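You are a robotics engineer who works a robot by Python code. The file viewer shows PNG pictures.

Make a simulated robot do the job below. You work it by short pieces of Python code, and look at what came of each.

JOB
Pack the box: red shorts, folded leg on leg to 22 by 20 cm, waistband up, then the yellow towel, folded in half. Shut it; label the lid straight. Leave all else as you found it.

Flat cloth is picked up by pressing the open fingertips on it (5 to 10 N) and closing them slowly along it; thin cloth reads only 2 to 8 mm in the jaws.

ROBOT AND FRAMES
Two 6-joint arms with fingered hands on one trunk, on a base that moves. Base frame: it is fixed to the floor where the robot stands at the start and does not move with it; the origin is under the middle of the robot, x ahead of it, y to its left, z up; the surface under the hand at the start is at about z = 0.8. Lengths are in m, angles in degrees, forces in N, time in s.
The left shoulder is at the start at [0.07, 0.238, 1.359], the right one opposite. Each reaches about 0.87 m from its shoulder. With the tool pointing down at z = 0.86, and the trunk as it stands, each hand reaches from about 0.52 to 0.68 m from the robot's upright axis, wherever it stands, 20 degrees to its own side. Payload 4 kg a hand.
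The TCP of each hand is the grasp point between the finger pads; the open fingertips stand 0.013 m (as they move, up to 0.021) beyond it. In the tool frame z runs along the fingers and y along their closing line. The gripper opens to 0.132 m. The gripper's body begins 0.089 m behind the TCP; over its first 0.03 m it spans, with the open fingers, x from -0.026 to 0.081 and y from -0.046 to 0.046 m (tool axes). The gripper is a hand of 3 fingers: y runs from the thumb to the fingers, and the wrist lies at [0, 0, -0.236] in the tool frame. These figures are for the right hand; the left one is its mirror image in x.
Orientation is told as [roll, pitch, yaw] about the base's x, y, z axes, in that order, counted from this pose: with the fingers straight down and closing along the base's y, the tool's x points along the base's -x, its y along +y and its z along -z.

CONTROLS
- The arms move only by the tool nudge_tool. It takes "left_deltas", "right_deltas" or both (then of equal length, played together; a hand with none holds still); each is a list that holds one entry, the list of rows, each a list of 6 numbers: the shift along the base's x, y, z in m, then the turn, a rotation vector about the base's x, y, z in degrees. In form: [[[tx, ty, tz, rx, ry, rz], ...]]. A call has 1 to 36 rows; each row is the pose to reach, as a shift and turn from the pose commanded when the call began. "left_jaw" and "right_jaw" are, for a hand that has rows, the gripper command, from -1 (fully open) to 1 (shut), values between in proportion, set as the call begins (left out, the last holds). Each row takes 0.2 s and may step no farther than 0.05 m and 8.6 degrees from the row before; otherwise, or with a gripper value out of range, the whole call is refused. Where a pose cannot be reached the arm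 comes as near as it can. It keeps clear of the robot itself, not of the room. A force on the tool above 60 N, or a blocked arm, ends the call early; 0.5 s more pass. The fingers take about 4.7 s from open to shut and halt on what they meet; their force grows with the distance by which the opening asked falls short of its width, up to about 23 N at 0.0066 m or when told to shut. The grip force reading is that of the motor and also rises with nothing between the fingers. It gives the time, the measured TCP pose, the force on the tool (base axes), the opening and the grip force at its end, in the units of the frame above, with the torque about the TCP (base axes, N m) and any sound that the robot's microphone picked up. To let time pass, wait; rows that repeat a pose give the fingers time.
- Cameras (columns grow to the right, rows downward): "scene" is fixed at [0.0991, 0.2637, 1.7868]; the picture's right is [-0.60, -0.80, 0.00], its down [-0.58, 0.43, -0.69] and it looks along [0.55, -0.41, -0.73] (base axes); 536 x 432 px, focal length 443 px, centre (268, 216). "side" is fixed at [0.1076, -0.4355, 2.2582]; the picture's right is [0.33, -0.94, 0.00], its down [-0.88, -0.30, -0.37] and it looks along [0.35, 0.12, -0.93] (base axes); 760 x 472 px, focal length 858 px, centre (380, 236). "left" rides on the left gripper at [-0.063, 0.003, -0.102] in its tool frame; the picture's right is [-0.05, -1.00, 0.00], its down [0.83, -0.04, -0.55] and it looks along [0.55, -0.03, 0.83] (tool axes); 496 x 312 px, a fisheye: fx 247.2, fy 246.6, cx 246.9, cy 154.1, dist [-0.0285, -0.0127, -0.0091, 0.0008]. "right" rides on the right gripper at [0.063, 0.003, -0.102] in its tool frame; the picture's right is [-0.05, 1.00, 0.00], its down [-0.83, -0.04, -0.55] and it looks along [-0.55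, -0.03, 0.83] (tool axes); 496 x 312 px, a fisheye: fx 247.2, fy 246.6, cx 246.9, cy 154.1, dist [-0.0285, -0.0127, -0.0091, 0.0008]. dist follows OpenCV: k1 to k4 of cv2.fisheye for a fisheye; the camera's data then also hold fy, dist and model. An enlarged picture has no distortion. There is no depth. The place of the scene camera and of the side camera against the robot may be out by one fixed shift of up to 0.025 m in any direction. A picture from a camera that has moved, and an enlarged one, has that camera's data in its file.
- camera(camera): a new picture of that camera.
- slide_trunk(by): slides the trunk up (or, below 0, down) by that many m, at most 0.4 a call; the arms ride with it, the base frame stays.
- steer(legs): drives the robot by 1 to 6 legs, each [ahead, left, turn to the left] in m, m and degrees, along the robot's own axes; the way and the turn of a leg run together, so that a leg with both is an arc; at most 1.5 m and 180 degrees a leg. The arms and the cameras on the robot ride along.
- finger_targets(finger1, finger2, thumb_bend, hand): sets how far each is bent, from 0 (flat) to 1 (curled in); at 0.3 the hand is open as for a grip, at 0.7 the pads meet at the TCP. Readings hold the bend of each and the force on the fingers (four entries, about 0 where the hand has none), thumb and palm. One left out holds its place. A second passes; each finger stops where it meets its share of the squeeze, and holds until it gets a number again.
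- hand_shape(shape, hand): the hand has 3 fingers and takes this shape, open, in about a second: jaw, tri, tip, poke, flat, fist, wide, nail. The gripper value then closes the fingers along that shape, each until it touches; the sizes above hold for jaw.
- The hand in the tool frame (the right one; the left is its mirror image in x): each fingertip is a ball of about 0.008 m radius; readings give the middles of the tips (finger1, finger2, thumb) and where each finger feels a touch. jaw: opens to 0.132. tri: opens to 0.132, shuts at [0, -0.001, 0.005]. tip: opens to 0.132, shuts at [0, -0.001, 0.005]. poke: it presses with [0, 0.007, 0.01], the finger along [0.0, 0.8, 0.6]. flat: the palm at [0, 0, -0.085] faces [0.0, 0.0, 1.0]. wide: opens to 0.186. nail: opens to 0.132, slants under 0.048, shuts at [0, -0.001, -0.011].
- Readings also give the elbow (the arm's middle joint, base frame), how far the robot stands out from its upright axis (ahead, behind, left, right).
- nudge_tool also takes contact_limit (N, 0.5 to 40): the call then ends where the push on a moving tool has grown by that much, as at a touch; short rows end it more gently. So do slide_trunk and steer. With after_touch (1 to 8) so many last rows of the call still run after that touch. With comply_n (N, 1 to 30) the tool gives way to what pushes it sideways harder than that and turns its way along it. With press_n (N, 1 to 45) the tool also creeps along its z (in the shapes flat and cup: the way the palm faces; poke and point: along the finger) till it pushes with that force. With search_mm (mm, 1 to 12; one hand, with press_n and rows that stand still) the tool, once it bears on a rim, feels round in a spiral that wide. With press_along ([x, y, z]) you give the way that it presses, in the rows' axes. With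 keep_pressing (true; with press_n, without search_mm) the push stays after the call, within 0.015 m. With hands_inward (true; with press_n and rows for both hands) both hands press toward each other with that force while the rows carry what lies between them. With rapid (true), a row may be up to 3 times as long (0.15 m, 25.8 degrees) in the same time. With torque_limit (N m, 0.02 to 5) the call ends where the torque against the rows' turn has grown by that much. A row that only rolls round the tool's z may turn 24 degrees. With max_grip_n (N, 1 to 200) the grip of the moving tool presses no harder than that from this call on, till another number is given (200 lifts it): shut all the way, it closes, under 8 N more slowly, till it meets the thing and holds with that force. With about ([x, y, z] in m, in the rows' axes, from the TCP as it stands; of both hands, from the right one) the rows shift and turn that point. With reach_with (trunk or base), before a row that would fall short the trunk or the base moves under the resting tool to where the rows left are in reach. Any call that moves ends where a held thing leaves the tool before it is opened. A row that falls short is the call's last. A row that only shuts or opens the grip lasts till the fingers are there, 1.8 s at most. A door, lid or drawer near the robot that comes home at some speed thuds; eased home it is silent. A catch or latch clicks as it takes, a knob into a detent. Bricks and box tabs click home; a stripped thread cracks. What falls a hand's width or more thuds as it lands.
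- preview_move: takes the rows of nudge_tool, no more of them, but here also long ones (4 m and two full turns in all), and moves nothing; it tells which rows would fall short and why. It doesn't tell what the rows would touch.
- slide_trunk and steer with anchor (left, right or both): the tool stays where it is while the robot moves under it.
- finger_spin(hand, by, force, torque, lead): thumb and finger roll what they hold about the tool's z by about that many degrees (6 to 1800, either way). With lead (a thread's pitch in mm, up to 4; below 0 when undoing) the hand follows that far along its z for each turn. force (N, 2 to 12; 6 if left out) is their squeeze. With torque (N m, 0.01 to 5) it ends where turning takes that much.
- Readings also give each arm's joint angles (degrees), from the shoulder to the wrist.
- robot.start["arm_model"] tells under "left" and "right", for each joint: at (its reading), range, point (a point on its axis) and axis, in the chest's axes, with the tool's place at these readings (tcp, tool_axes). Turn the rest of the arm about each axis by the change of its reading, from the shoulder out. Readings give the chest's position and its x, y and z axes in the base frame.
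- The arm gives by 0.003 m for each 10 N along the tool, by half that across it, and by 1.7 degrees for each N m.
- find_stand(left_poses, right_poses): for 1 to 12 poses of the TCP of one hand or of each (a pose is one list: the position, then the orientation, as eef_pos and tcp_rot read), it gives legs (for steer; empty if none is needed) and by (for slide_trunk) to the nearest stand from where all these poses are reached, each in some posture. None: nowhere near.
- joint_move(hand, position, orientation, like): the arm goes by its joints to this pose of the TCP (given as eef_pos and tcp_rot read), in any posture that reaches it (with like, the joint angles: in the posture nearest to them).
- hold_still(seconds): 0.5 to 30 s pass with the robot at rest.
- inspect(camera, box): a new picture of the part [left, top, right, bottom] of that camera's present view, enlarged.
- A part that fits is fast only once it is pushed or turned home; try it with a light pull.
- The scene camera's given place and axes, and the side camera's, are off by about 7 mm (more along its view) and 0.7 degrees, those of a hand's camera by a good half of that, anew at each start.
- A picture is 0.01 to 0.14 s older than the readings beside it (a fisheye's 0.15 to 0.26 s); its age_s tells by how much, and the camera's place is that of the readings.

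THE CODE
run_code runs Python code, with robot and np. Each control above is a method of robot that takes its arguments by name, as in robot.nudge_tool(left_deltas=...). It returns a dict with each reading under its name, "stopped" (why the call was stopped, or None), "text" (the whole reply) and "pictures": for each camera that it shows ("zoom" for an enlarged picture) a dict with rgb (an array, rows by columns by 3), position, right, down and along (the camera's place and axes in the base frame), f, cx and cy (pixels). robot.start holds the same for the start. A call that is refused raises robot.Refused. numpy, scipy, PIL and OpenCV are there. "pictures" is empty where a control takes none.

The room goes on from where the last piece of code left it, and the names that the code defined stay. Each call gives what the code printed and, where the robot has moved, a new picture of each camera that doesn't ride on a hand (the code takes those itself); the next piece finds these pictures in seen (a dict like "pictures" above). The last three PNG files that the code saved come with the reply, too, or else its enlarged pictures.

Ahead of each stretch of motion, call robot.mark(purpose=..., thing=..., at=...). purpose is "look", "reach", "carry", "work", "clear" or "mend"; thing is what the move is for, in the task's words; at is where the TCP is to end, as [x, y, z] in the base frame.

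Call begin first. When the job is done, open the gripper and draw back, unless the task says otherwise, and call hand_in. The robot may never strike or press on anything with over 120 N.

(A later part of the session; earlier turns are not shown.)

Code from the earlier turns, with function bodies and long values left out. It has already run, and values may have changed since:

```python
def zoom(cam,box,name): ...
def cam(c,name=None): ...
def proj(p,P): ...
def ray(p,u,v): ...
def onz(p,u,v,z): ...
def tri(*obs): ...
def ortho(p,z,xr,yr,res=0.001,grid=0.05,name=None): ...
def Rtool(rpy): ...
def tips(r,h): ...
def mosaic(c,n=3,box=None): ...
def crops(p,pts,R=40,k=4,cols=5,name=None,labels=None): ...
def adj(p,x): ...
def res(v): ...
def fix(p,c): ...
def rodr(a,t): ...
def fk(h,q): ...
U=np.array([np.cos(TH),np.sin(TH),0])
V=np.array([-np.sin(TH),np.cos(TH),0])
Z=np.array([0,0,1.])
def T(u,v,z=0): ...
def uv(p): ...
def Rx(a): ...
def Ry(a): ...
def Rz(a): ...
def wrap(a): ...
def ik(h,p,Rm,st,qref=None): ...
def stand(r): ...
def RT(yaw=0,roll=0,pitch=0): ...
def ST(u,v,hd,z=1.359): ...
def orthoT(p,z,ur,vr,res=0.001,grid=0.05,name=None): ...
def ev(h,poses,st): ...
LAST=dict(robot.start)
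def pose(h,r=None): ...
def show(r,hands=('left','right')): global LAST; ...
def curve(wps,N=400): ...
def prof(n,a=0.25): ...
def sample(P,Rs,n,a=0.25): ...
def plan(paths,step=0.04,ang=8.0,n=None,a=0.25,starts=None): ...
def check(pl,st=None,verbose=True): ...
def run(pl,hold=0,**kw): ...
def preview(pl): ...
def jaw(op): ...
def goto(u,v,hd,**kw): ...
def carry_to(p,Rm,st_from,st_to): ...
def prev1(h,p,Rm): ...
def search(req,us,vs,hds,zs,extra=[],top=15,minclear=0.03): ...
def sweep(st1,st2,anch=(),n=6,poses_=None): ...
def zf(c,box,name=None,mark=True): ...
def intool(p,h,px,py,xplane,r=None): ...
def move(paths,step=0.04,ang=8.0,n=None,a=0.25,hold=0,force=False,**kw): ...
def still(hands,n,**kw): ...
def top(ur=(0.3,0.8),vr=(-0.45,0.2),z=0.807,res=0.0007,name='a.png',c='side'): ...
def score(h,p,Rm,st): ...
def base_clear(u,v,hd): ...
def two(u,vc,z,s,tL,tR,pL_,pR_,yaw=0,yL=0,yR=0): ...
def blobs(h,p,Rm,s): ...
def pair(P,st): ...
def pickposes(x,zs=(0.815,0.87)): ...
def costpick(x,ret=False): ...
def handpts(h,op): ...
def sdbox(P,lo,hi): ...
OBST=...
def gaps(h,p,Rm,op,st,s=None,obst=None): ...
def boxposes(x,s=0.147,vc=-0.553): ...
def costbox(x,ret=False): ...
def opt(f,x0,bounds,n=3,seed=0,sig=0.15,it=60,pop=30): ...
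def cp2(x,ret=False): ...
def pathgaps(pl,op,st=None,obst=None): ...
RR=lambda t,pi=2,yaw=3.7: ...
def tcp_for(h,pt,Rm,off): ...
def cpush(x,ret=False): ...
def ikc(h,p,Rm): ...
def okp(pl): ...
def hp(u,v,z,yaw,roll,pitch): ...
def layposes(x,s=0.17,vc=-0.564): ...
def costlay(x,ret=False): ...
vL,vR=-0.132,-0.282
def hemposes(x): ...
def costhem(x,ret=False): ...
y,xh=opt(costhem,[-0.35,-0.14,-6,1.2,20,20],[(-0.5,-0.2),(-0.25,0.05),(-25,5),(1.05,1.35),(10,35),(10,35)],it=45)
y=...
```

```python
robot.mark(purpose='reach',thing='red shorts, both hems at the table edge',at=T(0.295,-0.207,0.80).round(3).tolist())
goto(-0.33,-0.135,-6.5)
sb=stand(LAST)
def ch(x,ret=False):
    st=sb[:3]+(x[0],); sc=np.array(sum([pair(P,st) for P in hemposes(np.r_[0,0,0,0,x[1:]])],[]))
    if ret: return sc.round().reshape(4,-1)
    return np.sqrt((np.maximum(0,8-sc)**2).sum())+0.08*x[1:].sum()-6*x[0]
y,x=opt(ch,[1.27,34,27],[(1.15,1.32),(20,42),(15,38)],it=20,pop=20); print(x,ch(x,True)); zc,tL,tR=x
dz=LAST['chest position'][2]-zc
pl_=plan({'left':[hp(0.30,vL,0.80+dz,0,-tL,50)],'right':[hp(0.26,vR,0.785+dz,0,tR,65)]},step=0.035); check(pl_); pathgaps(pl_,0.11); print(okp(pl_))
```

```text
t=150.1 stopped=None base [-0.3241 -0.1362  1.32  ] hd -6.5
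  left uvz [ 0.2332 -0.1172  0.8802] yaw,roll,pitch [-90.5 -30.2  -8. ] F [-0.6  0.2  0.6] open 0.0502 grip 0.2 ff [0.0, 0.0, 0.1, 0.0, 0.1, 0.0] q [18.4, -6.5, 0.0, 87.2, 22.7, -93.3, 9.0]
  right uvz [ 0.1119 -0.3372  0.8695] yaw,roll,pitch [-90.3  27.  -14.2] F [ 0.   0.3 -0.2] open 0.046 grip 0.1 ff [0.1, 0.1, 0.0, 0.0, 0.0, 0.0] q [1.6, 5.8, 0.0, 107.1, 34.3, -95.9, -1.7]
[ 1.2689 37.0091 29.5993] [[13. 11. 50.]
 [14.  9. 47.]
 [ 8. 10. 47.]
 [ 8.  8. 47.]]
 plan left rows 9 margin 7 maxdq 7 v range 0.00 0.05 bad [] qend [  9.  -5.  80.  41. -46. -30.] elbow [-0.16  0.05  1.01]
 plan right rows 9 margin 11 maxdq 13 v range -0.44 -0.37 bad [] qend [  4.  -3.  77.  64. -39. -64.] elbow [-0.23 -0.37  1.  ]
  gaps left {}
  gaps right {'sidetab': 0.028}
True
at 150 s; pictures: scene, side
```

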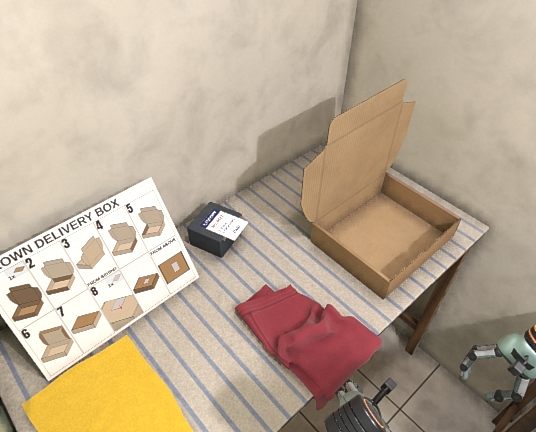

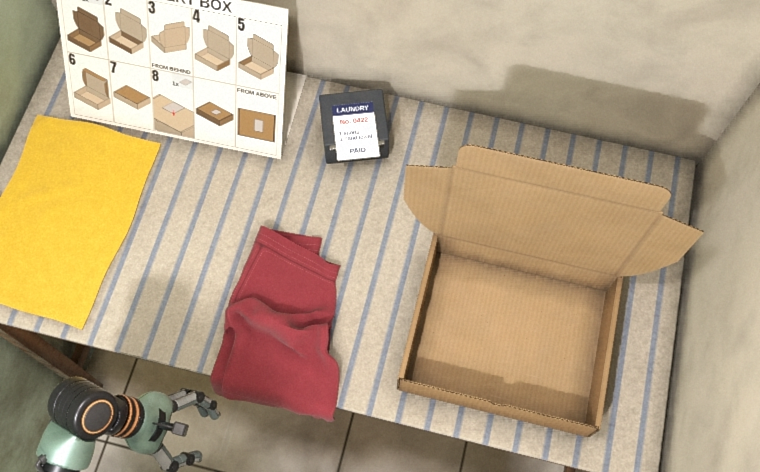

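```python
print(OBST)
c1=cam('scene','a.png'); c2=cam('side','b.png')
print(LAST['text'][:2500])
```

```text
{'front': ((0.392, -0.73, 0.8), (0.397, -0.398, 0.879)), 'lw': ((0.392, -0.408, 0.8), (0.66, -0.398, 0.879)), 'rw': ((0.392, -0.73, 0.8), (0.66, -0.72, 0.879)), 'lid': ((0.655, -0.72, 0.8), (0.665, -0.408, 1.18)), 'flaps': ((0.652, -0.787, 0.9), (0.665, -0.339, 1.112)), 'table': ((0.337, -0.85, 0.765), (0.96, 0.44, 0.8)), 'disp': ((0.755, -0.29, 0.8), (0.94, -0.12, 0.876)), 'rwall': ((-2, -1, 0), (2, -0.853, 2)), 'lwall': ((-2, 0.442, 0), (2, 0.6, 2)), 'sidetab': ((-1, -0.86, 0), (0.01, -0.47, 0.92)), 'sheet': ((0.77, -0.085, 0.8), (0.95, 0.4, 1.0))}
time: 150.1
left_eef_pos: [0.2425, -0.0964, 0.8802]
left_tcp_rot: [9.5, -29.8, -90.2]
left_force: [-0.6, 0.1, 0.6]
left_torque: [0.02, -0.08, 0.06]
left_opening: 0.0502
left_finger_force: 0.2
left_shape: jaw
left_bend: [0.55, 0.55, 0.55]
left_finger forces: [0.0, 0.0, 0.1, 0.0, 0.1, 0.0]
left_fingertips: [[-0.012, 0.0323, 0.0048], [0.0128, 0.0323, 0.0059], [-0.0003, -0.0338, 0.0044]]
left_joint angles: [18.4, -6.5, 0.0, 87.2, 22.7, -93.3, 9.0]
left_elbow: [-0.11, 0.033, 1.028]
right_eef_pos: [0.1409, -0.3262, 0.8695]
right_tcp_rot: [15.7, 26.2, -78.2]
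right_force: [0.0, 0.3, -0.2]
right_torque: [-0.03, 0.0, -0.01]
right_opening: 0.046
right_finger_force: 0.1
right_shape: jaw
right_bend: [0.56, 0.56, 0.56]
right_finger forces: [0.1, 0.1, 0.0, 0.0, 0.0, 0.0]
right_fingertips: [[0.0115, 0.0309, 0.0045], [-0.0123, 0.031, 0.0055], [0.0001, -0.0318, 0.0038]]
right_joint angles: [1.6, 5.8, 0.0, 107.1, 34.3, -95.9, -1.7]
right_elbow: [-0.212, -0.436, 1.002]
trunk travel left (down, up): [-0.766, 0.174]
robot x, y, heading: [-0.3149, -0.1646, -1.5]
stands out: [0.61, 0.26, 0.3, 0.32]
chest position: [-0.311, -0.1639, 1.32]
chest axes: [[0.9997, -0.0247, -0.0024], [0.0247, 0.9997, 0.0002], [0.0024, -0.0003, 1.0]]
at 150 s; pictures: a.png, b.png
```

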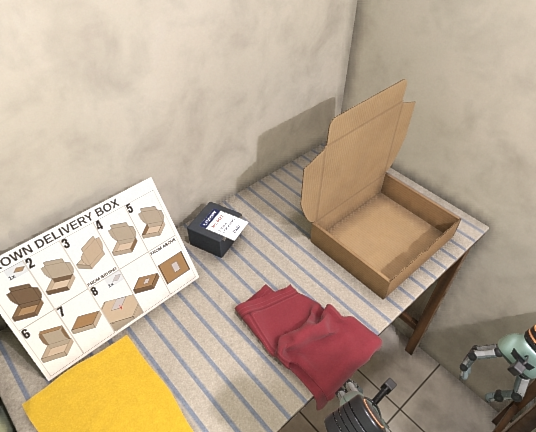

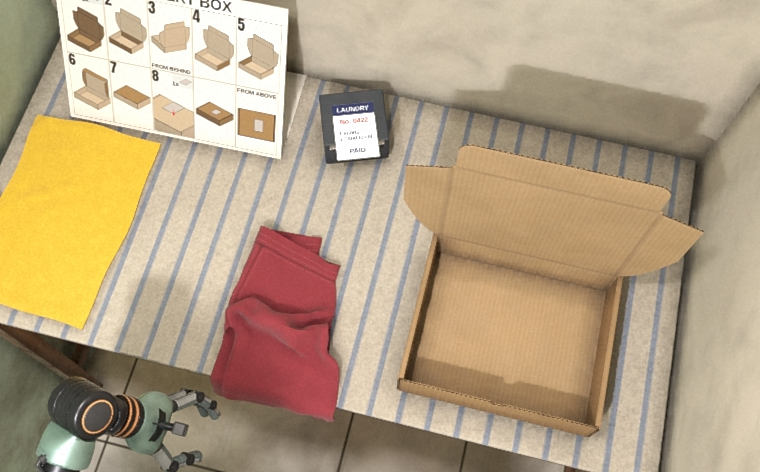

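```python
import inspect as _i
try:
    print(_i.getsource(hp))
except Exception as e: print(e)
zf('side',[180,200,380,440],'a.png')
cam('left','b.png'); cam('right','c.png')
print({k:np.array(v).shape for k,v in pl_.items()} if isinstance(pl_,dict) else type(pl_))
```

```text
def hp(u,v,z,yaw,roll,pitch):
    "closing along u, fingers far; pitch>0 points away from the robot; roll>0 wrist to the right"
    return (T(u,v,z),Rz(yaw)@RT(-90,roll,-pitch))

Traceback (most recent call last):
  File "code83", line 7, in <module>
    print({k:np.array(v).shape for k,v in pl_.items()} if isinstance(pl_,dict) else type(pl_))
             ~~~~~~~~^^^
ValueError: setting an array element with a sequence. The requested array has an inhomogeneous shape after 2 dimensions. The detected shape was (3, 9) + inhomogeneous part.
at 150 s; pictures: a.png, b.png, c.png
```

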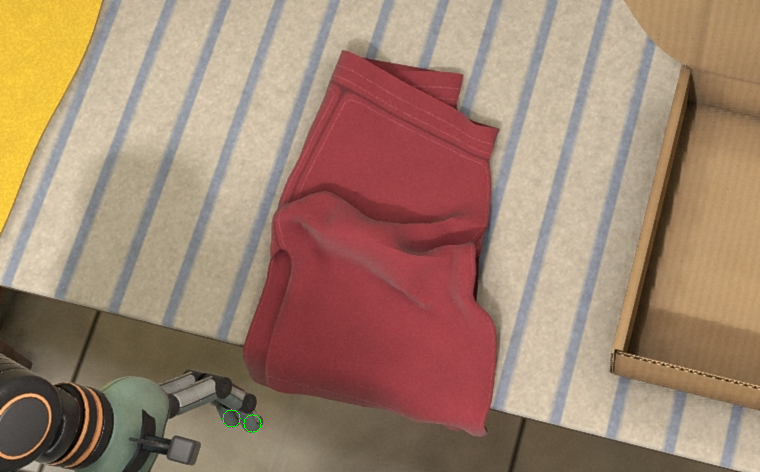

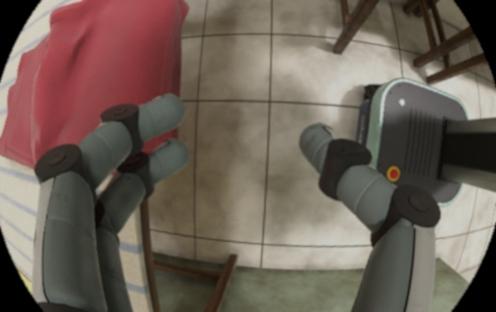

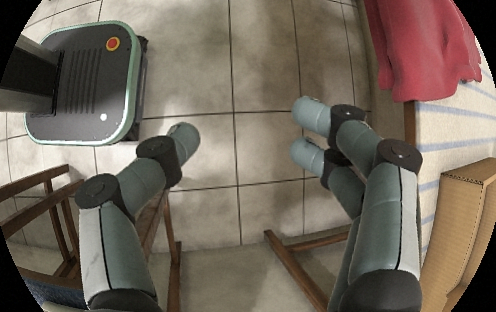

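```python
for h in pl_: print(h,[uv(p).round(3) for p in pl_[h][0]][-1])
print(dz,tL,tR,vL,vR)
```

```text
left [ 0.3   -0.132  0.851]
right [ 0.26  -0.282  0.836]
0.05108159954725644 37.0091395317657 29.59929256314424 -0.132 -0.282
at 150 s; pictures: none, as the robot has not moved
```

```python
robot.mark(purpose='reach',thing='hems of the red shorts',at=T(0.30,vL,0.80).tolist())
check(pl_); pathgaps(pl_,{'left':0.11,'right':0.05})
run(pl_,left_jaw=jaw(0.11),right_jaw=jaw(0.06))
show(robot.slide_trunk(by=-float(dz)))
cam('left','b.png'); cam('right','c.png'); zf('side',[150,250,390,472],'a.png')
for h in('left','right'): print(h,uv(tips(LAST,h)).round(3))
```

```text
plan left rows 9 margin 7 maxdq 7 v range 0.00 0.05 bad [] qend [  9.  -5.  80.  41. -46. -30.] elbow [-0.16  0.05  1.01]
 plan right rows 9 margin 11 maxdq 13 v range -0.44 -0.37 bad [] qend [  4.  -3.  77.  64. -39. -64.] elbow [-0.23 -0.37  1.  ]
  gaps left {}
  gaps right {'sidetab': 0.028}
t=152.2 stopped=None base [-0.3244 -0.1357  1.32  ] hd -6.5
  left uvz [ 0.2997 -0.1314  0.8506] yaw,roll,pitch [-89.7 -36.9 -50.3] F [-0.7  0.4 -0.1] open 0.1087 grip 0.1 ff [0.0, 0.0, 0.0, 0.1, 0.1, 0.0] q [8.3, -5.5, 0.0, 80.6, 40.7, -45.9, -30.2]
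  right uvz [ 0.2598 -0.2823  0.8356] yaw,roll,pitch [-89.8  29.4 -64.8] F [-0.4  0.2  0.1] open 0.0595 grip 0.0 ff [0.0, 0.0, 0.0, 0.1, 0.0, 0.0] q [3.3, -2.9, 0.0, 77.9, 63.0, -38.5, -63.5]
   left joints allow a turn about the tool's z of: [140.0, -200.0] | right joints allow a turn about the tool's z of: [230.0, -110.0]
t=153.4 stopped=None base [-0.3247 -0.1358  1.2693] hd -6.5
  left uvz [ 0.2998 -0.1312  0.8004] yaw,roll,pitch [-89.7 -36.9 -50.1] F [-0.6  0.4  0.1] open 0.1087 grip 0.0 ff [0.0, 0.1, 0.0, 0.1, 0.1, 0.0] q [8.4, -5.5, 0.0, 80.5, 40.7, -45.9, -30.1]
  right uvz [ 0.2598 -0.2819  0.7851] yaw,roll,pitch [-89.7  29.4 -64.7] F [-0.2  0.4  0.1] open 0.0595 grip 0.1 ff [0.0, 0.1, 0.0, 0.0, 0.1, 0.1] q [3.4, -3.0, 0.0, 77.9, 62.8, -38.5, -63.3]
left [[ 0.338 -0.143  0.851]
 [ 0.349 -0.125  0.841]
 [ 0.261 -0.134  0.75 ]]
right [[ 0.275 -0.269  0.82 ]
 [ 0.286 -0.29   0.815]
 [ 0.246 -0.28   0.748]]
at 153 s; pictures: scene, side, b.png, c.png, a.png
```

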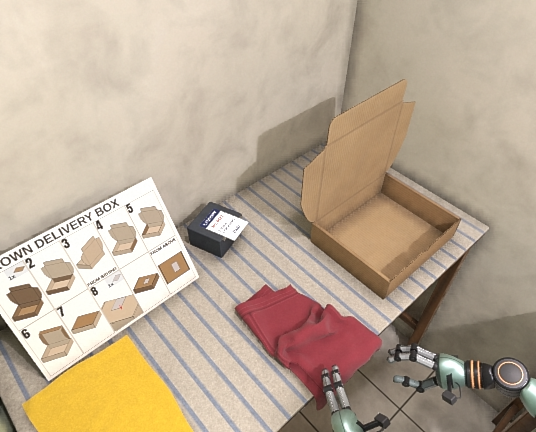

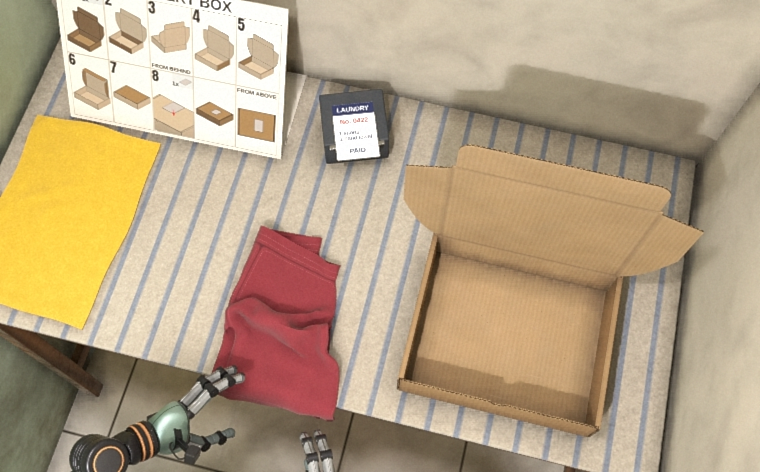

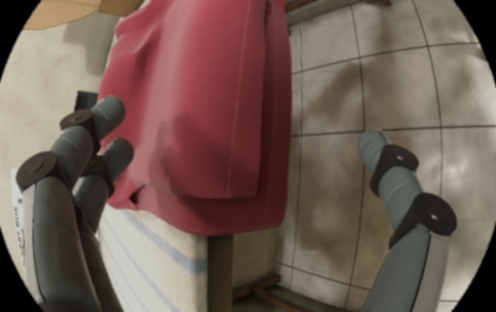

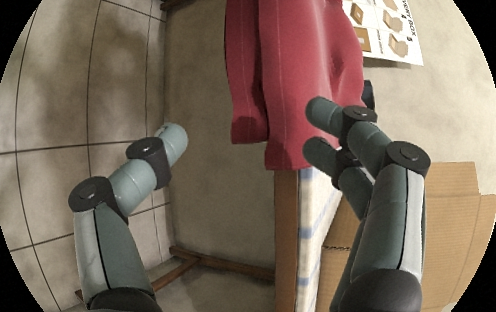

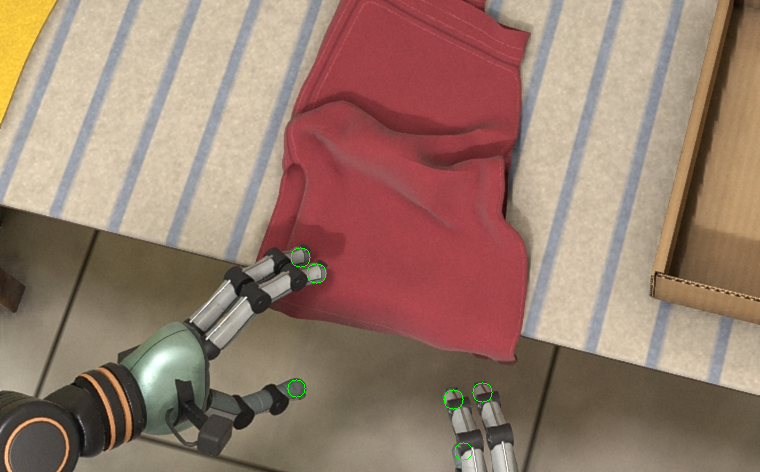

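```python
pLz=zoom('left',[130,0,370,312],'a.png'); pRz=zoom('right',[170,0,370,240],'b.png')
pS=zf('scene',[280,290,420,420],'c.png')
```

```text
a.png (496, 496, 3) {'position': array([ 0.2203, -0.102 ,  0.8797]), 'right': array([-0.6592, -0.1037, -0.7448]), 'down': array([-0.0749,  0.9945, -0.0721]), 'along': array([ 0.7483,  0.0083, -0.6633]), 'f': 289.3, 'cx': 241.5, 'cy': 243.3, 'age_s': 0.233}
b.png (496, 496, 3) {'position': array([ 0.1764, -0.263 ,  0.8387]), 'right': array([ 0.4506, -0.0028,  0.8927]), 'down': array([ 0.0015, -1.    , -0.0039]), 'along': array([ 0.8927,  0.003 , -0.4505]), 'f': 397.8, 'cx': 190.9, 'cy': 334.6, 'age_s': 0.213}
at 153 s; pictures: a.png, b.png, c.png
```

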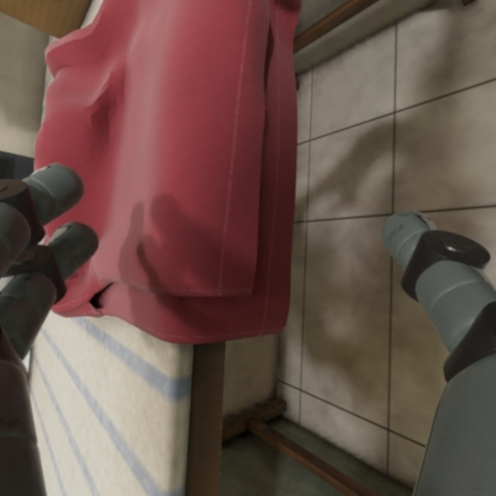

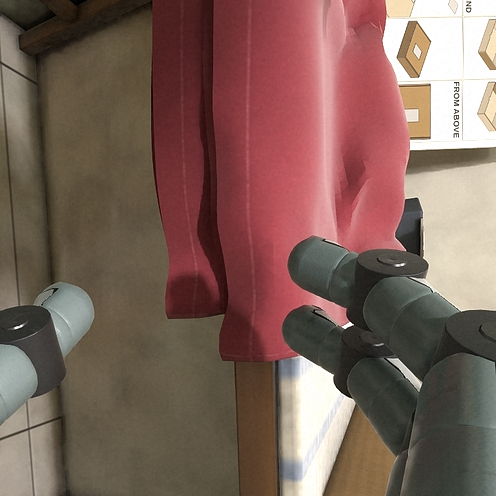

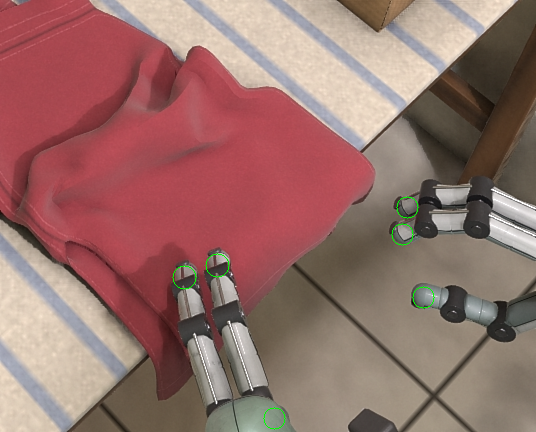

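```python
def onu(p,px,py,u):
    o=uv(p['position']); d=uv(ray(p,px,py)); return (o+d*(u-o[0])/d[0]).round(4)
print('L table top/bottom',onu(pLz,192,400,0.337),onu(pLz,223,400,0.337))
print('R table top/bottom',onu(pRz,279,420,0.337),onu(pRz,238,420,0.337))
for u in(0.31,0.32,0.33):
    print(u,'top inner',onu(pLz,252,294,u),'low inner',onu(pLz,285,330,u),'top outer',onu(pRz,221,358,u),'low outer',onu(pRz,167,317,u))
print(tri((pLz,285,330),(pS,162,399)))
print(tri((pRz,221,358),(pS,368,192)))
print(tri((pRz,167,317),(pS,332,236)))
for u in(0.31,0.32,0.33):
    print(u,'L low',[onu(pLz,a,b,u) for a,b in((292,250),(296,150),(297,80))],'\n  L top',[onu(pLz,a,b,u) for a,b in((260,200),(265,100),(270,20))])
    print('  R low',[onu(pRz,a,b,u) for a,b in((168,270),(157,180),(153,60))],'\n  R top',[onu(pRz,a,b,u) for a,b in((226,290),(214,180),(213,60))])
```

```text
L table top/bottom [ 0.337  -0.0492  0.7958] [ 0.337  -0.0435  0.7756]
R table top/bottom [ 0.337  -0.3339  0.7906] [ 0.337  -0.3359  0.7698]
0.31 top inner [ 0.31   -0.1049  0.7832] low inner [ 0.31   -0.0848  0.7577] top outer [ 0.31   -0.3008  0.7731] low outer [ 0.31   -0.2825  0.7473]
0.32 top inner [ 0.32   -0.1033  0.7735] low inner [ 0.32   -0.0812  0.7455] top outer [ 0.32   -0.3022  0.7689] low outer [ 0.32   -0.2828  0.7414]
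0.33 top inner [ 0.33   -0.1017  0.7638] low inner [ 0.33   -0.0776  0.7332] top outer [ 0.33   -0.3037  0.7648] low outer [ 0.33   -0.2831  0.7356]
(array([ 0.3254, -0.0559,  0.7497]), [0.0028683552414378744, 0.002868355241437816])
(array([ 0.3456, -0.2737,  0.7691]), [0.0005945649232410507, 0.0005945649232409848])
(array([ 0.3472, -0.2493,  0.7359]), [0.005203089027816313, 0.005203089027816381])
0.31 L low [array([ 0.31  , -0.1274,  0.7543]), array([ 0.31  , -0.1832,  0.7539]), array([ 0.31  , -0.223 ,  0.7553])] 
  L top [array([ 0.31  , -0.1504,  0.7805]), array([ 0.31  , -0.2012,  0.78  ]), array([ 0.31  , -0.2439,  0.7788])]
  R low [array([ 0.31  , -0.2614,  0.7489]), array([ 0.31  , -0.2212,  0.7454]), array([ 0.31  , -0.1703,  0.7462])] 
  R top [array([ 0.31  , -0.2718,  0.7765]), array([ 0.31  , -0.226 ,  0.7729]), array([ 0.31  , -0.1788,  0.7744])]
0.32 L low [array([ 0.32  , -0.1281,  0.7417]), array([ 0.32  , -0.1895,  0.7413]), array([ 0.32  , -0.2333,  0.7428])] 
  L top [array([ 0.32  , -0.1534,  0.7705]), array([ 0.32  , -0.2093,  0.77  ]), array([ 0.32  , -0.2563,  0.7687])]
  R low [array([ 0.32  , -0.2603,  0.7432]), array([ 0.32  , -0.2177,  0.7395]), array([ 0.32  , -0.1635,  0.7404])] 
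  R top [array([ 0.32  , -0.2715,  0.7726]), array([ 0.32  , -0.2228,  0.7687]), array([ 0.32  , -0.1725,  0.7703])]
0.33 L low [array([ 0.33  , -0.1287,  0.7291]), array([ 0.33  , -0.1958,  0.7286]), array([ 0.33  , -0.2436,  0.7302])] 
  L top [array([ 0.33  , -0.1564,  0.7606]), array([ 0.33  , -0.2174,  0.7599]), array([ 0.33  , -0.2687,  0.7585])]
  R low [array([ 0.33  , -0.2593,  0.7375]), array([ 0.33  , -0.2141,  0.7335]), array([ 0.33  , -0.1567,  0.7345])] 
  R top [array([ 0.33  , -0.2711,  0.7686]), array([ 0.33  , -0.2195,  0.7645]), array([ 0.33  , -0.1662,  0.7662])]
at 153 s; pictures: none, as the robot has not moved
```

```python
def fpose(h,u,v,z,tilt,pitch,off,yaw=0):
    "pose that puts tool point off at (u,v,z)"
    Rm=hp(0,0,0,yaw,tilt,pitch)[1]; return (T(u,v,z)-Rm@np.array(off),Rm)
oL=LAST['left_fingertips'][1]; oR=[-0.012,oL[1],0.0055]
print(oL,LAST['right_fingertips'])
PL=[fpose('left',0.372,-0.135,0.835,-tL,50,oL),fpose('left',0.377,-0.135,0.8145,-tL,50,oL)]
PR=[fpose('right',0.335,-0.272,0.848,tR,54,oR),fpose('right',0.372,-0.272,0.835,tR,52,oR),fpose('right',0.377,-0.272,0.8145,tR,52,oR)]
pl_=plan({'left':PL,'right':PR},step=0.018)
print(check(pl_),okp(pl_)); pathgaps(pl_,0.11)
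for h in pl_:
    p,r,_=pl_[h]
    print(h,[uv(p[i]+r[i].as_matrix()@np.array([0,-0.063,0.004])).round(3) for i in range(len(p))])
    print(h,[uv(p[i]+r[i].as_matrix()@np.array(oL if h=='left' else oR)).round(3) for i in range(len(p))])
st=stand(LAST)
for P in [{'left':fpose('left',0.347,-0.117,0.812,-tL,50,oL),'right':fpose('right',0.347,-0.254,0.812,tR,52,oR)},{'left':PL[-1],'right':PR[-1]}]: print(np.round(pair(P,st)))
```

```text
[0.0118, 0.0626, 0.005] [[0.0116, 0.0375, 0.0051], [-0.012, 0.0383, 0.0053], [0.0002, -0.0395, 0.0042]]
 plan left rows 9 margin 8 maxdq 2 v range 0.00 0.05 bad [] qend [ 16.  -5.  66.  46. -40. -37.] elbow [-0.12  0.05  0.97]
 plan right rows 9 margin 4 maxdq 8 v range -0.40 -0.36 bad [] qend [ 22.  -6.  58.  47. -42. -46.] elbow [-0.14 -0.37  0.98]
True True
  gaps left {'table': 0.007}
  gaps right {'table': 0.007, 'sidetab': 0.032}
left [array([ 0.264, -0.135,  0.75 ]), array([ 0.269, -0.137,  0.75 ]), array([ 0.276, -0.141,  0.748]), array([ 0.282, -0.143,  0.746]), array([ 0.286, -0.144,  0.743]), array([ 0.288, -0.144,  0.739]), array([ 0.29 , -0.144,  0.731]), array([ 0.29 , -0.144,  0.725]), array([ 0.29 , -0.144,  0.723])]
left [array([ 0.35 , -0.125,  0.841]), array([ 0.356, -0.128,  0.841]), array([ 0.363, -0.132,  0.839]), array([ 0.369, -0.134,  0.837]), array([ 0.372, -0.135,  0.835]), array([ 0.375, -0.135,  0.83 ]), array([ 0.376, -0.135,  0.822]), array([ 0.377, -0.135,  0.817]), array([ 0.377, -0.135,  0.814])]
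right [array([ 0.237, -0.278,  0.73 ]), array([ 0.242, -0.272,  0.738]), array([ 0.249, -0.265,  0.747]), array([ 0.257, -0.262,  0.751]), array([ 0.272, -0.262,  0.748]), array([ 0.286, -0.262,  0.743]), array([ 0.292, -0.262,  0.734]), array([ 0.294, -0.262,  0.724]), array([ 0.294, -0.262,  0.72 ])]
right [array([ 0.299, -0.287,  0.839]), array([ 0.308, -0.281,  0.845]), array([ 0.323, -0.275,  0.849]), array([ 0.337, -0.272,  0.848]), array([ 0.354, -0.272,  0.844]), array([ 0.368, -0.272,  0.838]), array([ 0.375, -0.272,  0.829]), array([ 0.377, -0.272,  0.818]), array([ 0.377, -0.272,  0.814])]
[12.  1. 33.]
[ 9.  8. 33.]
at 153 s; pictures: scene, side
```

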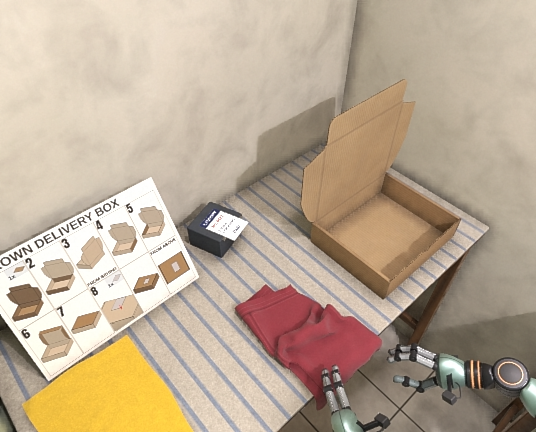

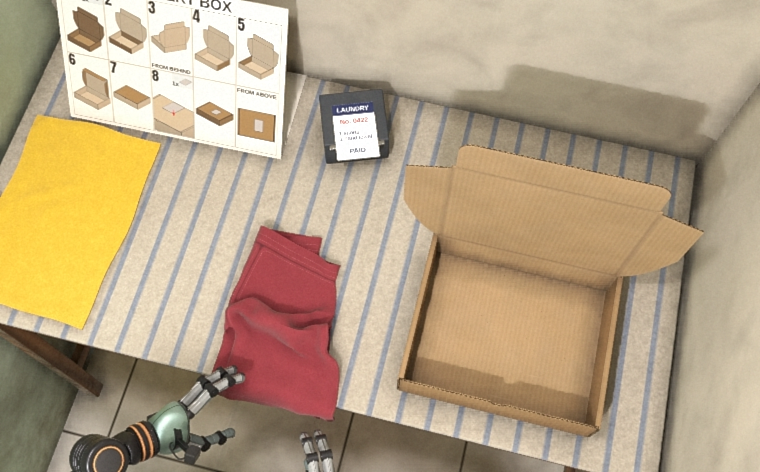

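```python
tR2=35
PR=[fpose('right',0.335,-0.274,0.848,tR2-2,54,oR),fpose('right',0.372,-0.274,0.835,tR2,52,oR),fpose('right',0.377,-0.274,0.8145,tR2,52,oR)]
print(np.round(pair({'left':fpose('left',0.347,-0.117,0.812,-tL,50,oL),'right':fpose('right',0.347,-0.256,0.812,tR2,52,oR)},st)))
pl_=plan({'left':PL,'right':PR},step=0.018)
assert check(pl_)
robot.mark(purpose='reach',thing='top leg of the red shorts',at=PL[-1][0].tolist())
run(pl_,hold=1,right_jaw=jaw(0.11))
for h in('left','right'): print(h,uv(tips(LAST,h)).round(4))
cam('left','b.png'); cam('right','c.png'); zf('side',[150,250,390,472],'a.png')
```

```text
[12.  8. 35.]
 plan left rows 9 margin 8 maxdq 2 v range 0.00 0.05 bad [] qend [ 16.  -5.  66.  46. -40. -37.] elbow [-0.12  0.05  0.97]
 plan right rows 9 margin 8 maxdq 7 v range -0.40 -0.37 bad [] qend [ 25.  -3.  53.  57. -46. -54.] elbow [-0.12 -0.38  0.99]
t=155.7 stopped=None base [-0.3238 -0.1359  1.2692] hd -6.5
  left uvz [ 0.3279 -0.1414  0.7734] yaw,roll,pitch [-90.3 -37.1 -49.9] F [-0.7  0.2  0.1] open 0.1087 grip 0.2 ff [0.0, 0.1, 0.0, 0.0, 0.0, 0.1] q [15.1, -5.5, 0.0, 67.0, 45.4, -40.7, -36.8]
  right uvz [ 0.3294 -0.2677  0.7725] yaw,roll,pitch [-90.4  35.1 -52.4] F [-0.5  0.5  0.4] open 0.1111 grip 0.2 ff [0.1, 0.0, 0.1, 0.1, 0.1, 0.1] q [23.7, -3.0, 0.0, 54.0, 57.4, -46.1, -53.6]
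   left joints allow a turn about the tool's z of: [130.0, -210.0] | right joints allow a turn about the tool's z of: [220.0, -110.0]
left [[ 0.3657 -0.1539  0.8238]
 [ 0.3766 -0.1353  0.8143]
 [ 0.2897 -0.1439  0.7233]]
right [[ 0.3663 -0.2542  0.8233]
 [ 0.378  -0.2744  0.8151]
 [ 0.2925 -0.2644  0.719 ]]
at 156 s; pictures: scene, side, b.png, c.png, a.png
```

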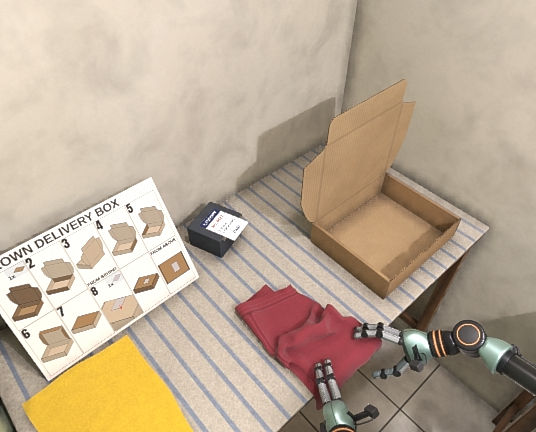

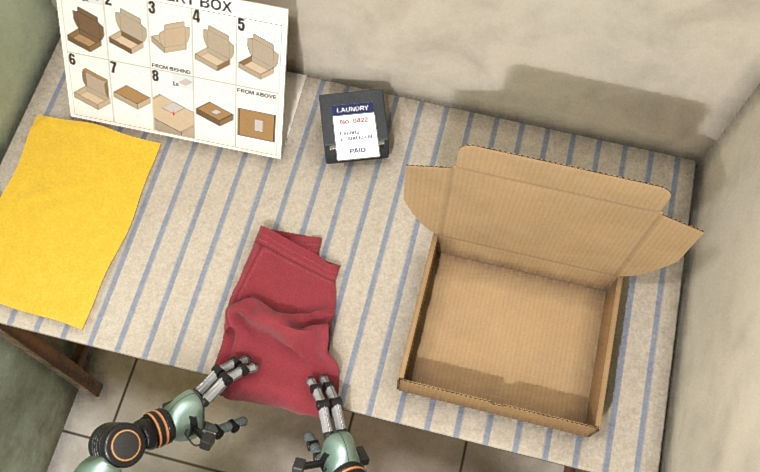

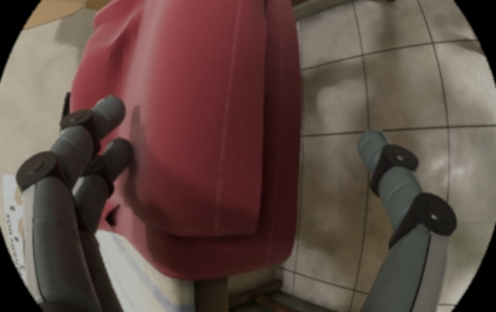

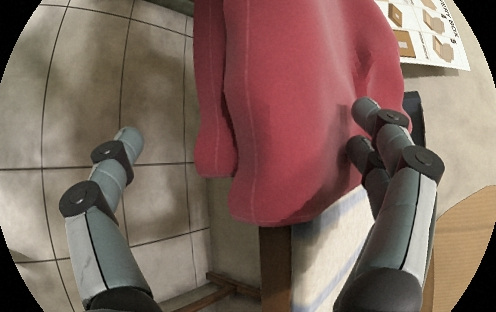

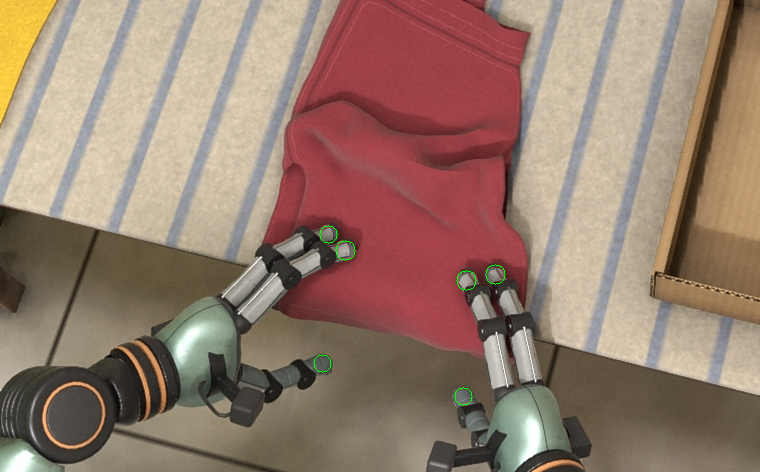

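```python
def shift(h,du,dv,dz_): 
    p,Rm=pose(h); return (p+U*du+V*dv+Z*dz_,Rm)
P={h:[shift(h,-0.001,0.0005,-d),shift(h,-0.029,0.018,-d)] for h,d in(('left',0.003),('right',0.0035))}
robot.mark(purpose='work',thing='top leg of the red shorts',at=P['left'][-1][0].tolist())
rows={h:[[*(U*(-0.029*s)+V*(0.018*s)-Z*d*k),0,0,0] for s,k in((0,0.6),(0.03,1),(0.15,1),(0.35,1),(0.6,1),(0.82,1),(0.95,1),(1,1))] for h,d in(('left',0.003),('right',0.0035))}
show(robot.nudge_tool(left_deltas=[np.round(rows['left'],5).tolist()],right_deltas=[np.round(rows['right'],5).tolist()]))
for h in('left','right'): print(h,uv(tips(LAST,h)).round(4))
cam('left','b.png'); cam('right','c.png'); zf('side',[150,220,390,472],'a.png')
```

```text
t=157.6 stopped=None base [-0.3242 -0.1359  1.2692] hd -6.5
  left uvz [ 0.299  -0.124   0.7707] yaw,roll,pitch [-90.4 -37.1 -49.8] F [-0.2  0.   0.8] open 0.1094 grip 0.2 ff [0.1, 0.0, 0.0, 0.0, 0.0, 0.1] q [9.0, -4.1, 0.0, 74.6, 46.0, -42.5, -36.1]
  right uvz [ 0.3006 -0.2495  0.7688] yaw,roll,pitch [-90.5  35.  -52.4] F [-0.1  0.   1.1] open 0.1104 grip 0.0 ff [0.1, 0.0, 0.0, 0.1, 0.0, 0.0] q [17.1, -4.9, 0.0, 62.7, 53.5, -46.8, -50.7]
   left joints allow a turn about the tool's z of: [130.0, -200.0] | right joints allow a turn about the tool's z of: [220.0, -120.0]
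left [[ 0.3368 -0.1366  0.821 ]
 [ 0.3478 -0.1179  0.8116]
 [ 0.2607 -0.1265  0.7206]]
right [[ 0.3375 -0.2361  0.8196]
 [ 0.348  -0.2569  0.8111]
 [ 0.2637 -0.2462  0.7153]]
at 158 s; pictures: scene, side, b.png, c.png, a.png
```

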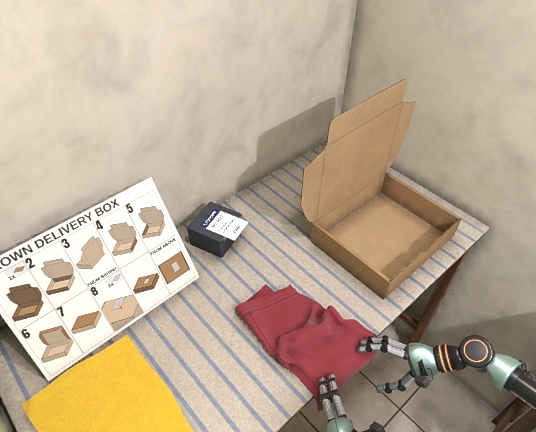

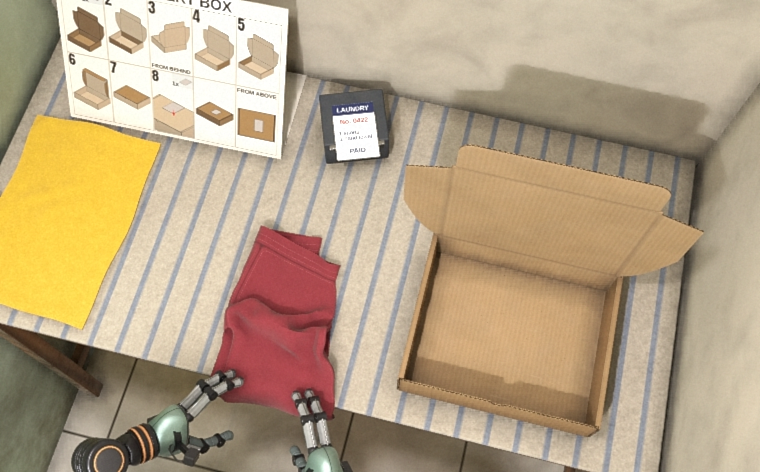

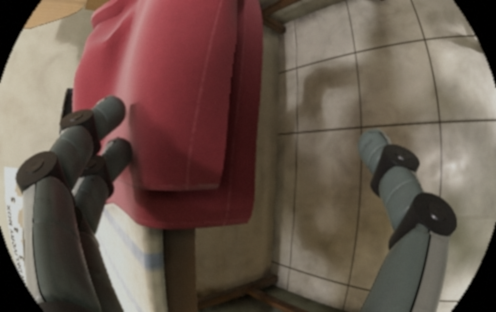

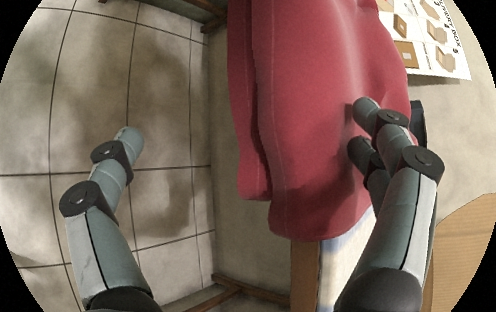

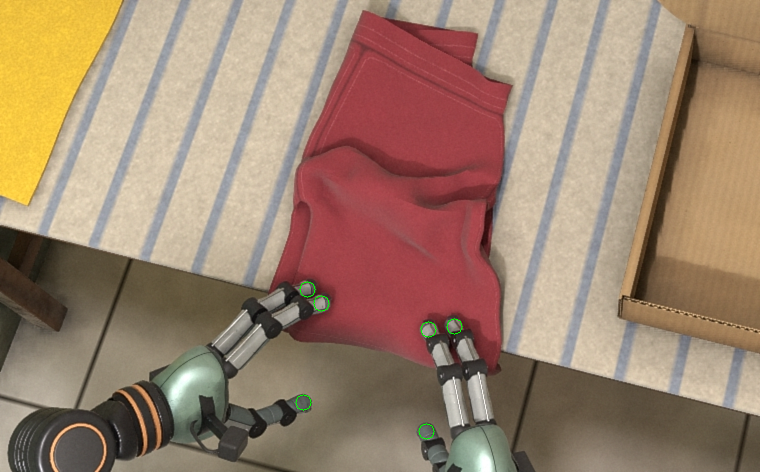

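```python
pLz=zoom('left',[110,20,350,260],'a.png'); pRz=zoom('right',[170,20,410,260],'b.png')
```

```text
a.png (496, 496, 3) {'position': array([ 0.2188, -0.0947,  0.8498]), 'right': array([-0.6591, -0.0953, -0.746 ]), 'down': array([-0.0679,  0.9954, -0.067 ]), 'along': array([ 0.7489,  0.0065, -0.6626]), 'f': 397.4, 'cx': 291.4, 'cy': 284.6, 'age_s': 0.228}
b.png (496, 496, 3) {'position': array([ 0.2296, -0.2378,  0.8446]), 'right': array([0.6378, 0.0065, 0.7701]), 'down': array([ 0.0752, -0.9957, -0.0538]), 'along': array([ 0.7665,  0.0923, -0.6356]), 'f': 367.6, 'cx': 141.7, 'cy': 285.8, 'age_s': 0.241}
at 158 s; pictures: a.png, b.png
```

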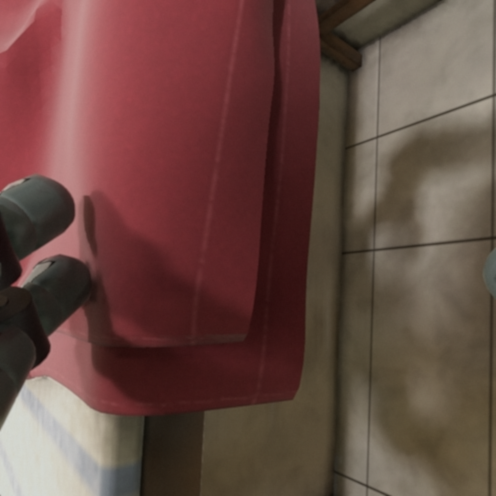

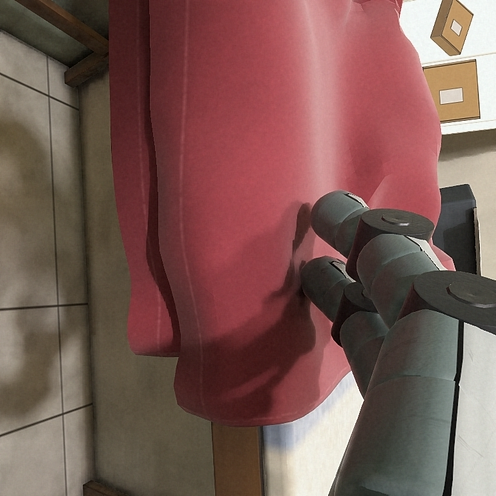

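```python
print('L table',onu(pLz,143,460,0.337),onu(pLz,202,460,0.337),'R table',onu(pRz,263,460,0.337),onu(pRz,214,460,0.337))
for u in(0.31,0.32,0.33):
    print(u,'top inner',onu(pLz,246,340,u),'low inner',onu(pLz,297,398,u),'top outer',onu(pRz,178,405,u),'low outer',onu(pRz,132,352,u))
    print('   L low',[onu(pLz,a,b,u) for a,b in((310,250),(319,80))],'L top',[onu(pLz,a,b,u) for a,b in((263,200),(274,60))])
    print('   R low',[onu(pRz,a,b,u) for a,b in((130,280),(112,150))],'R top',[onu(pRz,a,b,u) for a,b in((178,320),(157,160),(149,30))])
for h in('left','right'): print(LAST[h+'_force'],LAST[h+'_finger forces'],LAST[h+'_bend'])
```

```text
L table [ 0.337  -0.0632  0.7973] [ 0.337  -0.0585  0.776 ] R table [ 0.337  -0.3183  0.7908] [ 0.337  -0.3232  0.7708]
0.31 top inner [ 0.31   -0.1031  0.7785] low inner [ 0.31   -0.083   0.7563] top outer [ 0.31   -0.2942  0.7737] low outer [ 0.31   -0.2777  0.7544]
   L low [array([ 0.31  , -0.1341,  0.7526]), array([ 0.31  , -0.1969,  0.7511])] L top [array([ 0.31  , -0.1475,  0.7743]), array([ 0.31  , -0.1948,  0.7722])]
   R low [array([ 0.31  , -0.2511,  0.7551]), array([ 0.31  , -0.2009,  0.7492])] R top [array([ 0.31  , -0.2658,  0.7755]), array([ 0.31  , -0.2105,  0.7702]), array([ 0.31  , -0.1644,  0.7696])]
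0.32 top inner [ 0.32   -0.1021  0.7714] low inner [ 0.32   -0.0799  0.747 ] top outer [ 0.32   -0.2978  0.7668] low outer [ 0.32   -0.2797  0.7456]
   L low [array([ 0.32  , -0.1362,  0.7429]), array([ 0.32  , -0.2052,  0.7412])] L top [array([ 0.32  , -0.1509,  0.7667]), array([ 0.32  , -0.2029,  0.7644])]
   R low [array([ 0.32  , -0.2506,  0.7464]), array([ 0.32  , -0.1954,  0.7398])] R top [array([ 0.32  , -0.2667,  0.7687]), array([ 0.32  , -0.206 ,  0.7629]), array([ 0.32  , -0.1553,  0.7622])]
0.33 top inner [ 0.33   -0.1011  0.7643] low inner [ 0.33   -0.0769  0.7377] top outer [ 0.33   -0.3015  0.7598] low outer [ 0.33   -0.2818  0.7367]
   L low [array([ 0.33  , -0.1382,  0.7332]), array([ 0.33  , -0.2136,  0.7314])] L top [array([ 0.33  , -0.1543,  0.7592]), array([ 0.33  , -0.2111,  0.7567])]
   R low [array([ 0.33  , -0.25  ,  0.7376]), array([ 0.33  , -0.1899,  0.7305])] R top [array([ 0.33  , -0.2675,  0.7619]), array([ 0.33  , -0.2014,  0.7556]), array([ 0.33  , -0.1462,  0.7549])]
[-0.2, 0.0, 0.8] [0.1, 0.0, 0.0, 0.0, 0.0, 0.1] [0.37, 0.37, 0.37]
[-0.1, 0.0, 1.1] [0.1, 0.0, 0.0, 0.1, 0.0, 0.0] [0.37, 0.36, 0.36]
at 158 s; pictures: none, as the robot has not moved
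```

```python
robot.mark(purpose='mend',thing='top leg of the red shorts',at=shift('left',0,0,0)[0].tolist())
P={h:[shift(h,0.004,-0.003,0.009),shift(h,0.020,-0.013,0.011),shift(h,0.026,-0.017,0.0)] for h in('left','right')}
move(P,step=0.012)
rows=[[*(U*(-0.026*s)+V*(0.017*s)),0,0,0] for s in(0,0,0,0,0.05,0.15,0.3,0.5,0.7,0.85,0.95,1)]
show(robot.nudge_tool(left_deltas=[np.round(rows,5).tolist()],right_deltas=[np.round(rows,5).tolist()],press_n=2.2,press_along=[0,0,-1]))
for h in('left','right'): print(h,uv(tips(LAST,h)).round(4))
pLz=zoom('left',[110,20,350,260],'a.png'); pRz=zoom('right',[170,20,410,260],'b.png'); zf('side',[150,220,390,472],'c.png')
```

```text
plan left rows 6 margin 9 maxdq 3 v range 0.00 0.06 bad [] qend [ 15.  -5.  67.  46. -40. -37.] elbow [-0.12  0.05  0.97]
 plan right rows 6 margin 8 maxdq 4 v range -0.40 -0.37 bad [] qend [ 24.  -3.  53.  58. -46. -54.] elbow [-0.13 -0.38  0.99]
t=159.4 stopped=None base [-0.3242 -0.1359  1.2693] hd -6.5
  left uvz [ 0.3252 -0.1403  0.7711] yaw,roll,pitch [-90.3 -37.1 -49.9] F [-1.2  0.4  0.8] open 0.1094 grip 0.0 ff [0.1, 0.0, 0.0, 0.0, 0.0, 0.1] q [14.6, -5.4, 0.0, 67.0, 45.9, -40.5, -37.3]
  right uvz [ 0.3264 -0.2663  0.769 ] yaw,roll,pitch [-90.4  35.2 -52.5] F [-0.9  0.6  1. ] open 0.1111 grip 0.0 ff [0.1, 0.0, 0.1, 0.1, 0.1, 0.0] q [23.3, -3.1, 0.0, 53.8, 57.9, -45.8, -54.4]
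   left joints allow a turn about the tool's z of: [130.0, -210.0] | right joints allow a turn about the tool's z of: [220.0, -110.0]
t=162.4 stopped=None base [-0.3245 -0.136   1.2693] hd -6.5
  left uvz [ 0.2996 -0.1237  0.7687] yaw,roll,pitch [-90.4 -37.  -50. ] F [ 0.3 -0.6  2.5] open 0.1096 grip 0.2 ff [0.0, 0.0, 0.0, 0.1, 0.0, 0.0] q [9.2, -4.0, 0.0, 73.8, 46.6, -42.1, -36.9]
  right uvz [ 0.3006 -0.2498  0.7675] yaw,roll,pitch [-90.4  35.1 -52.5] F [ 1.  -0.9  2.9] open 0.1108 grip 0.1 ff [0.0, 0.0, 0.1, 0.0, 0.0, 0.0] q [17.2, -4.9, 0.0, 62.2, 53.9, -46.5, -51.2]
   left joints allow a turn about the tool's z of: [130.0, -210.0] | right joints allow a turn about the tool's z of: [220.0, -120.0]
left [[ 0.3371 -0.1363  0.8192]
 [ 0.3481 -0.1177  0.8098]
 [ 0.2608 -0.1251  0.7166]]
right [[ 0.3374 -0.2363  0.8184]
 [ 0.3472 -0.2569  0.8103]
 [ 0.2638 -0.2465  0.7139]]
a.png (496, 496, 3) {'position': array([ 0.2192, -0.0945,  0.8477]), 'right': array([-0.6569, -0.0931, -0.7483]), 'down': array([-0.0664,  0.9956, -0.0654]), 'along': array([ 0.751 ,  0.0067, -0.6602]), 'f': 397.4, 'cx': 291.4, 'cy': 284.6, 'age_s': 0.238}
b.png (496, 496, 3) {'position': array([ 0.2292, -0.2382,  0.8429]), 'right': array([0.6348, 0.0054, 0.7726]), 'down': array([ 0.0742, -0.9958, -0.054 ]), 'along': array([ 0.7691,  0.0915, -0.6326]), 'f': 367.6, 'cx': 141.7, 'cy': 285.8, 'age_s': 0.231}
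at 163 s; pictures: scene, side, a.png, b.png, c.png
```

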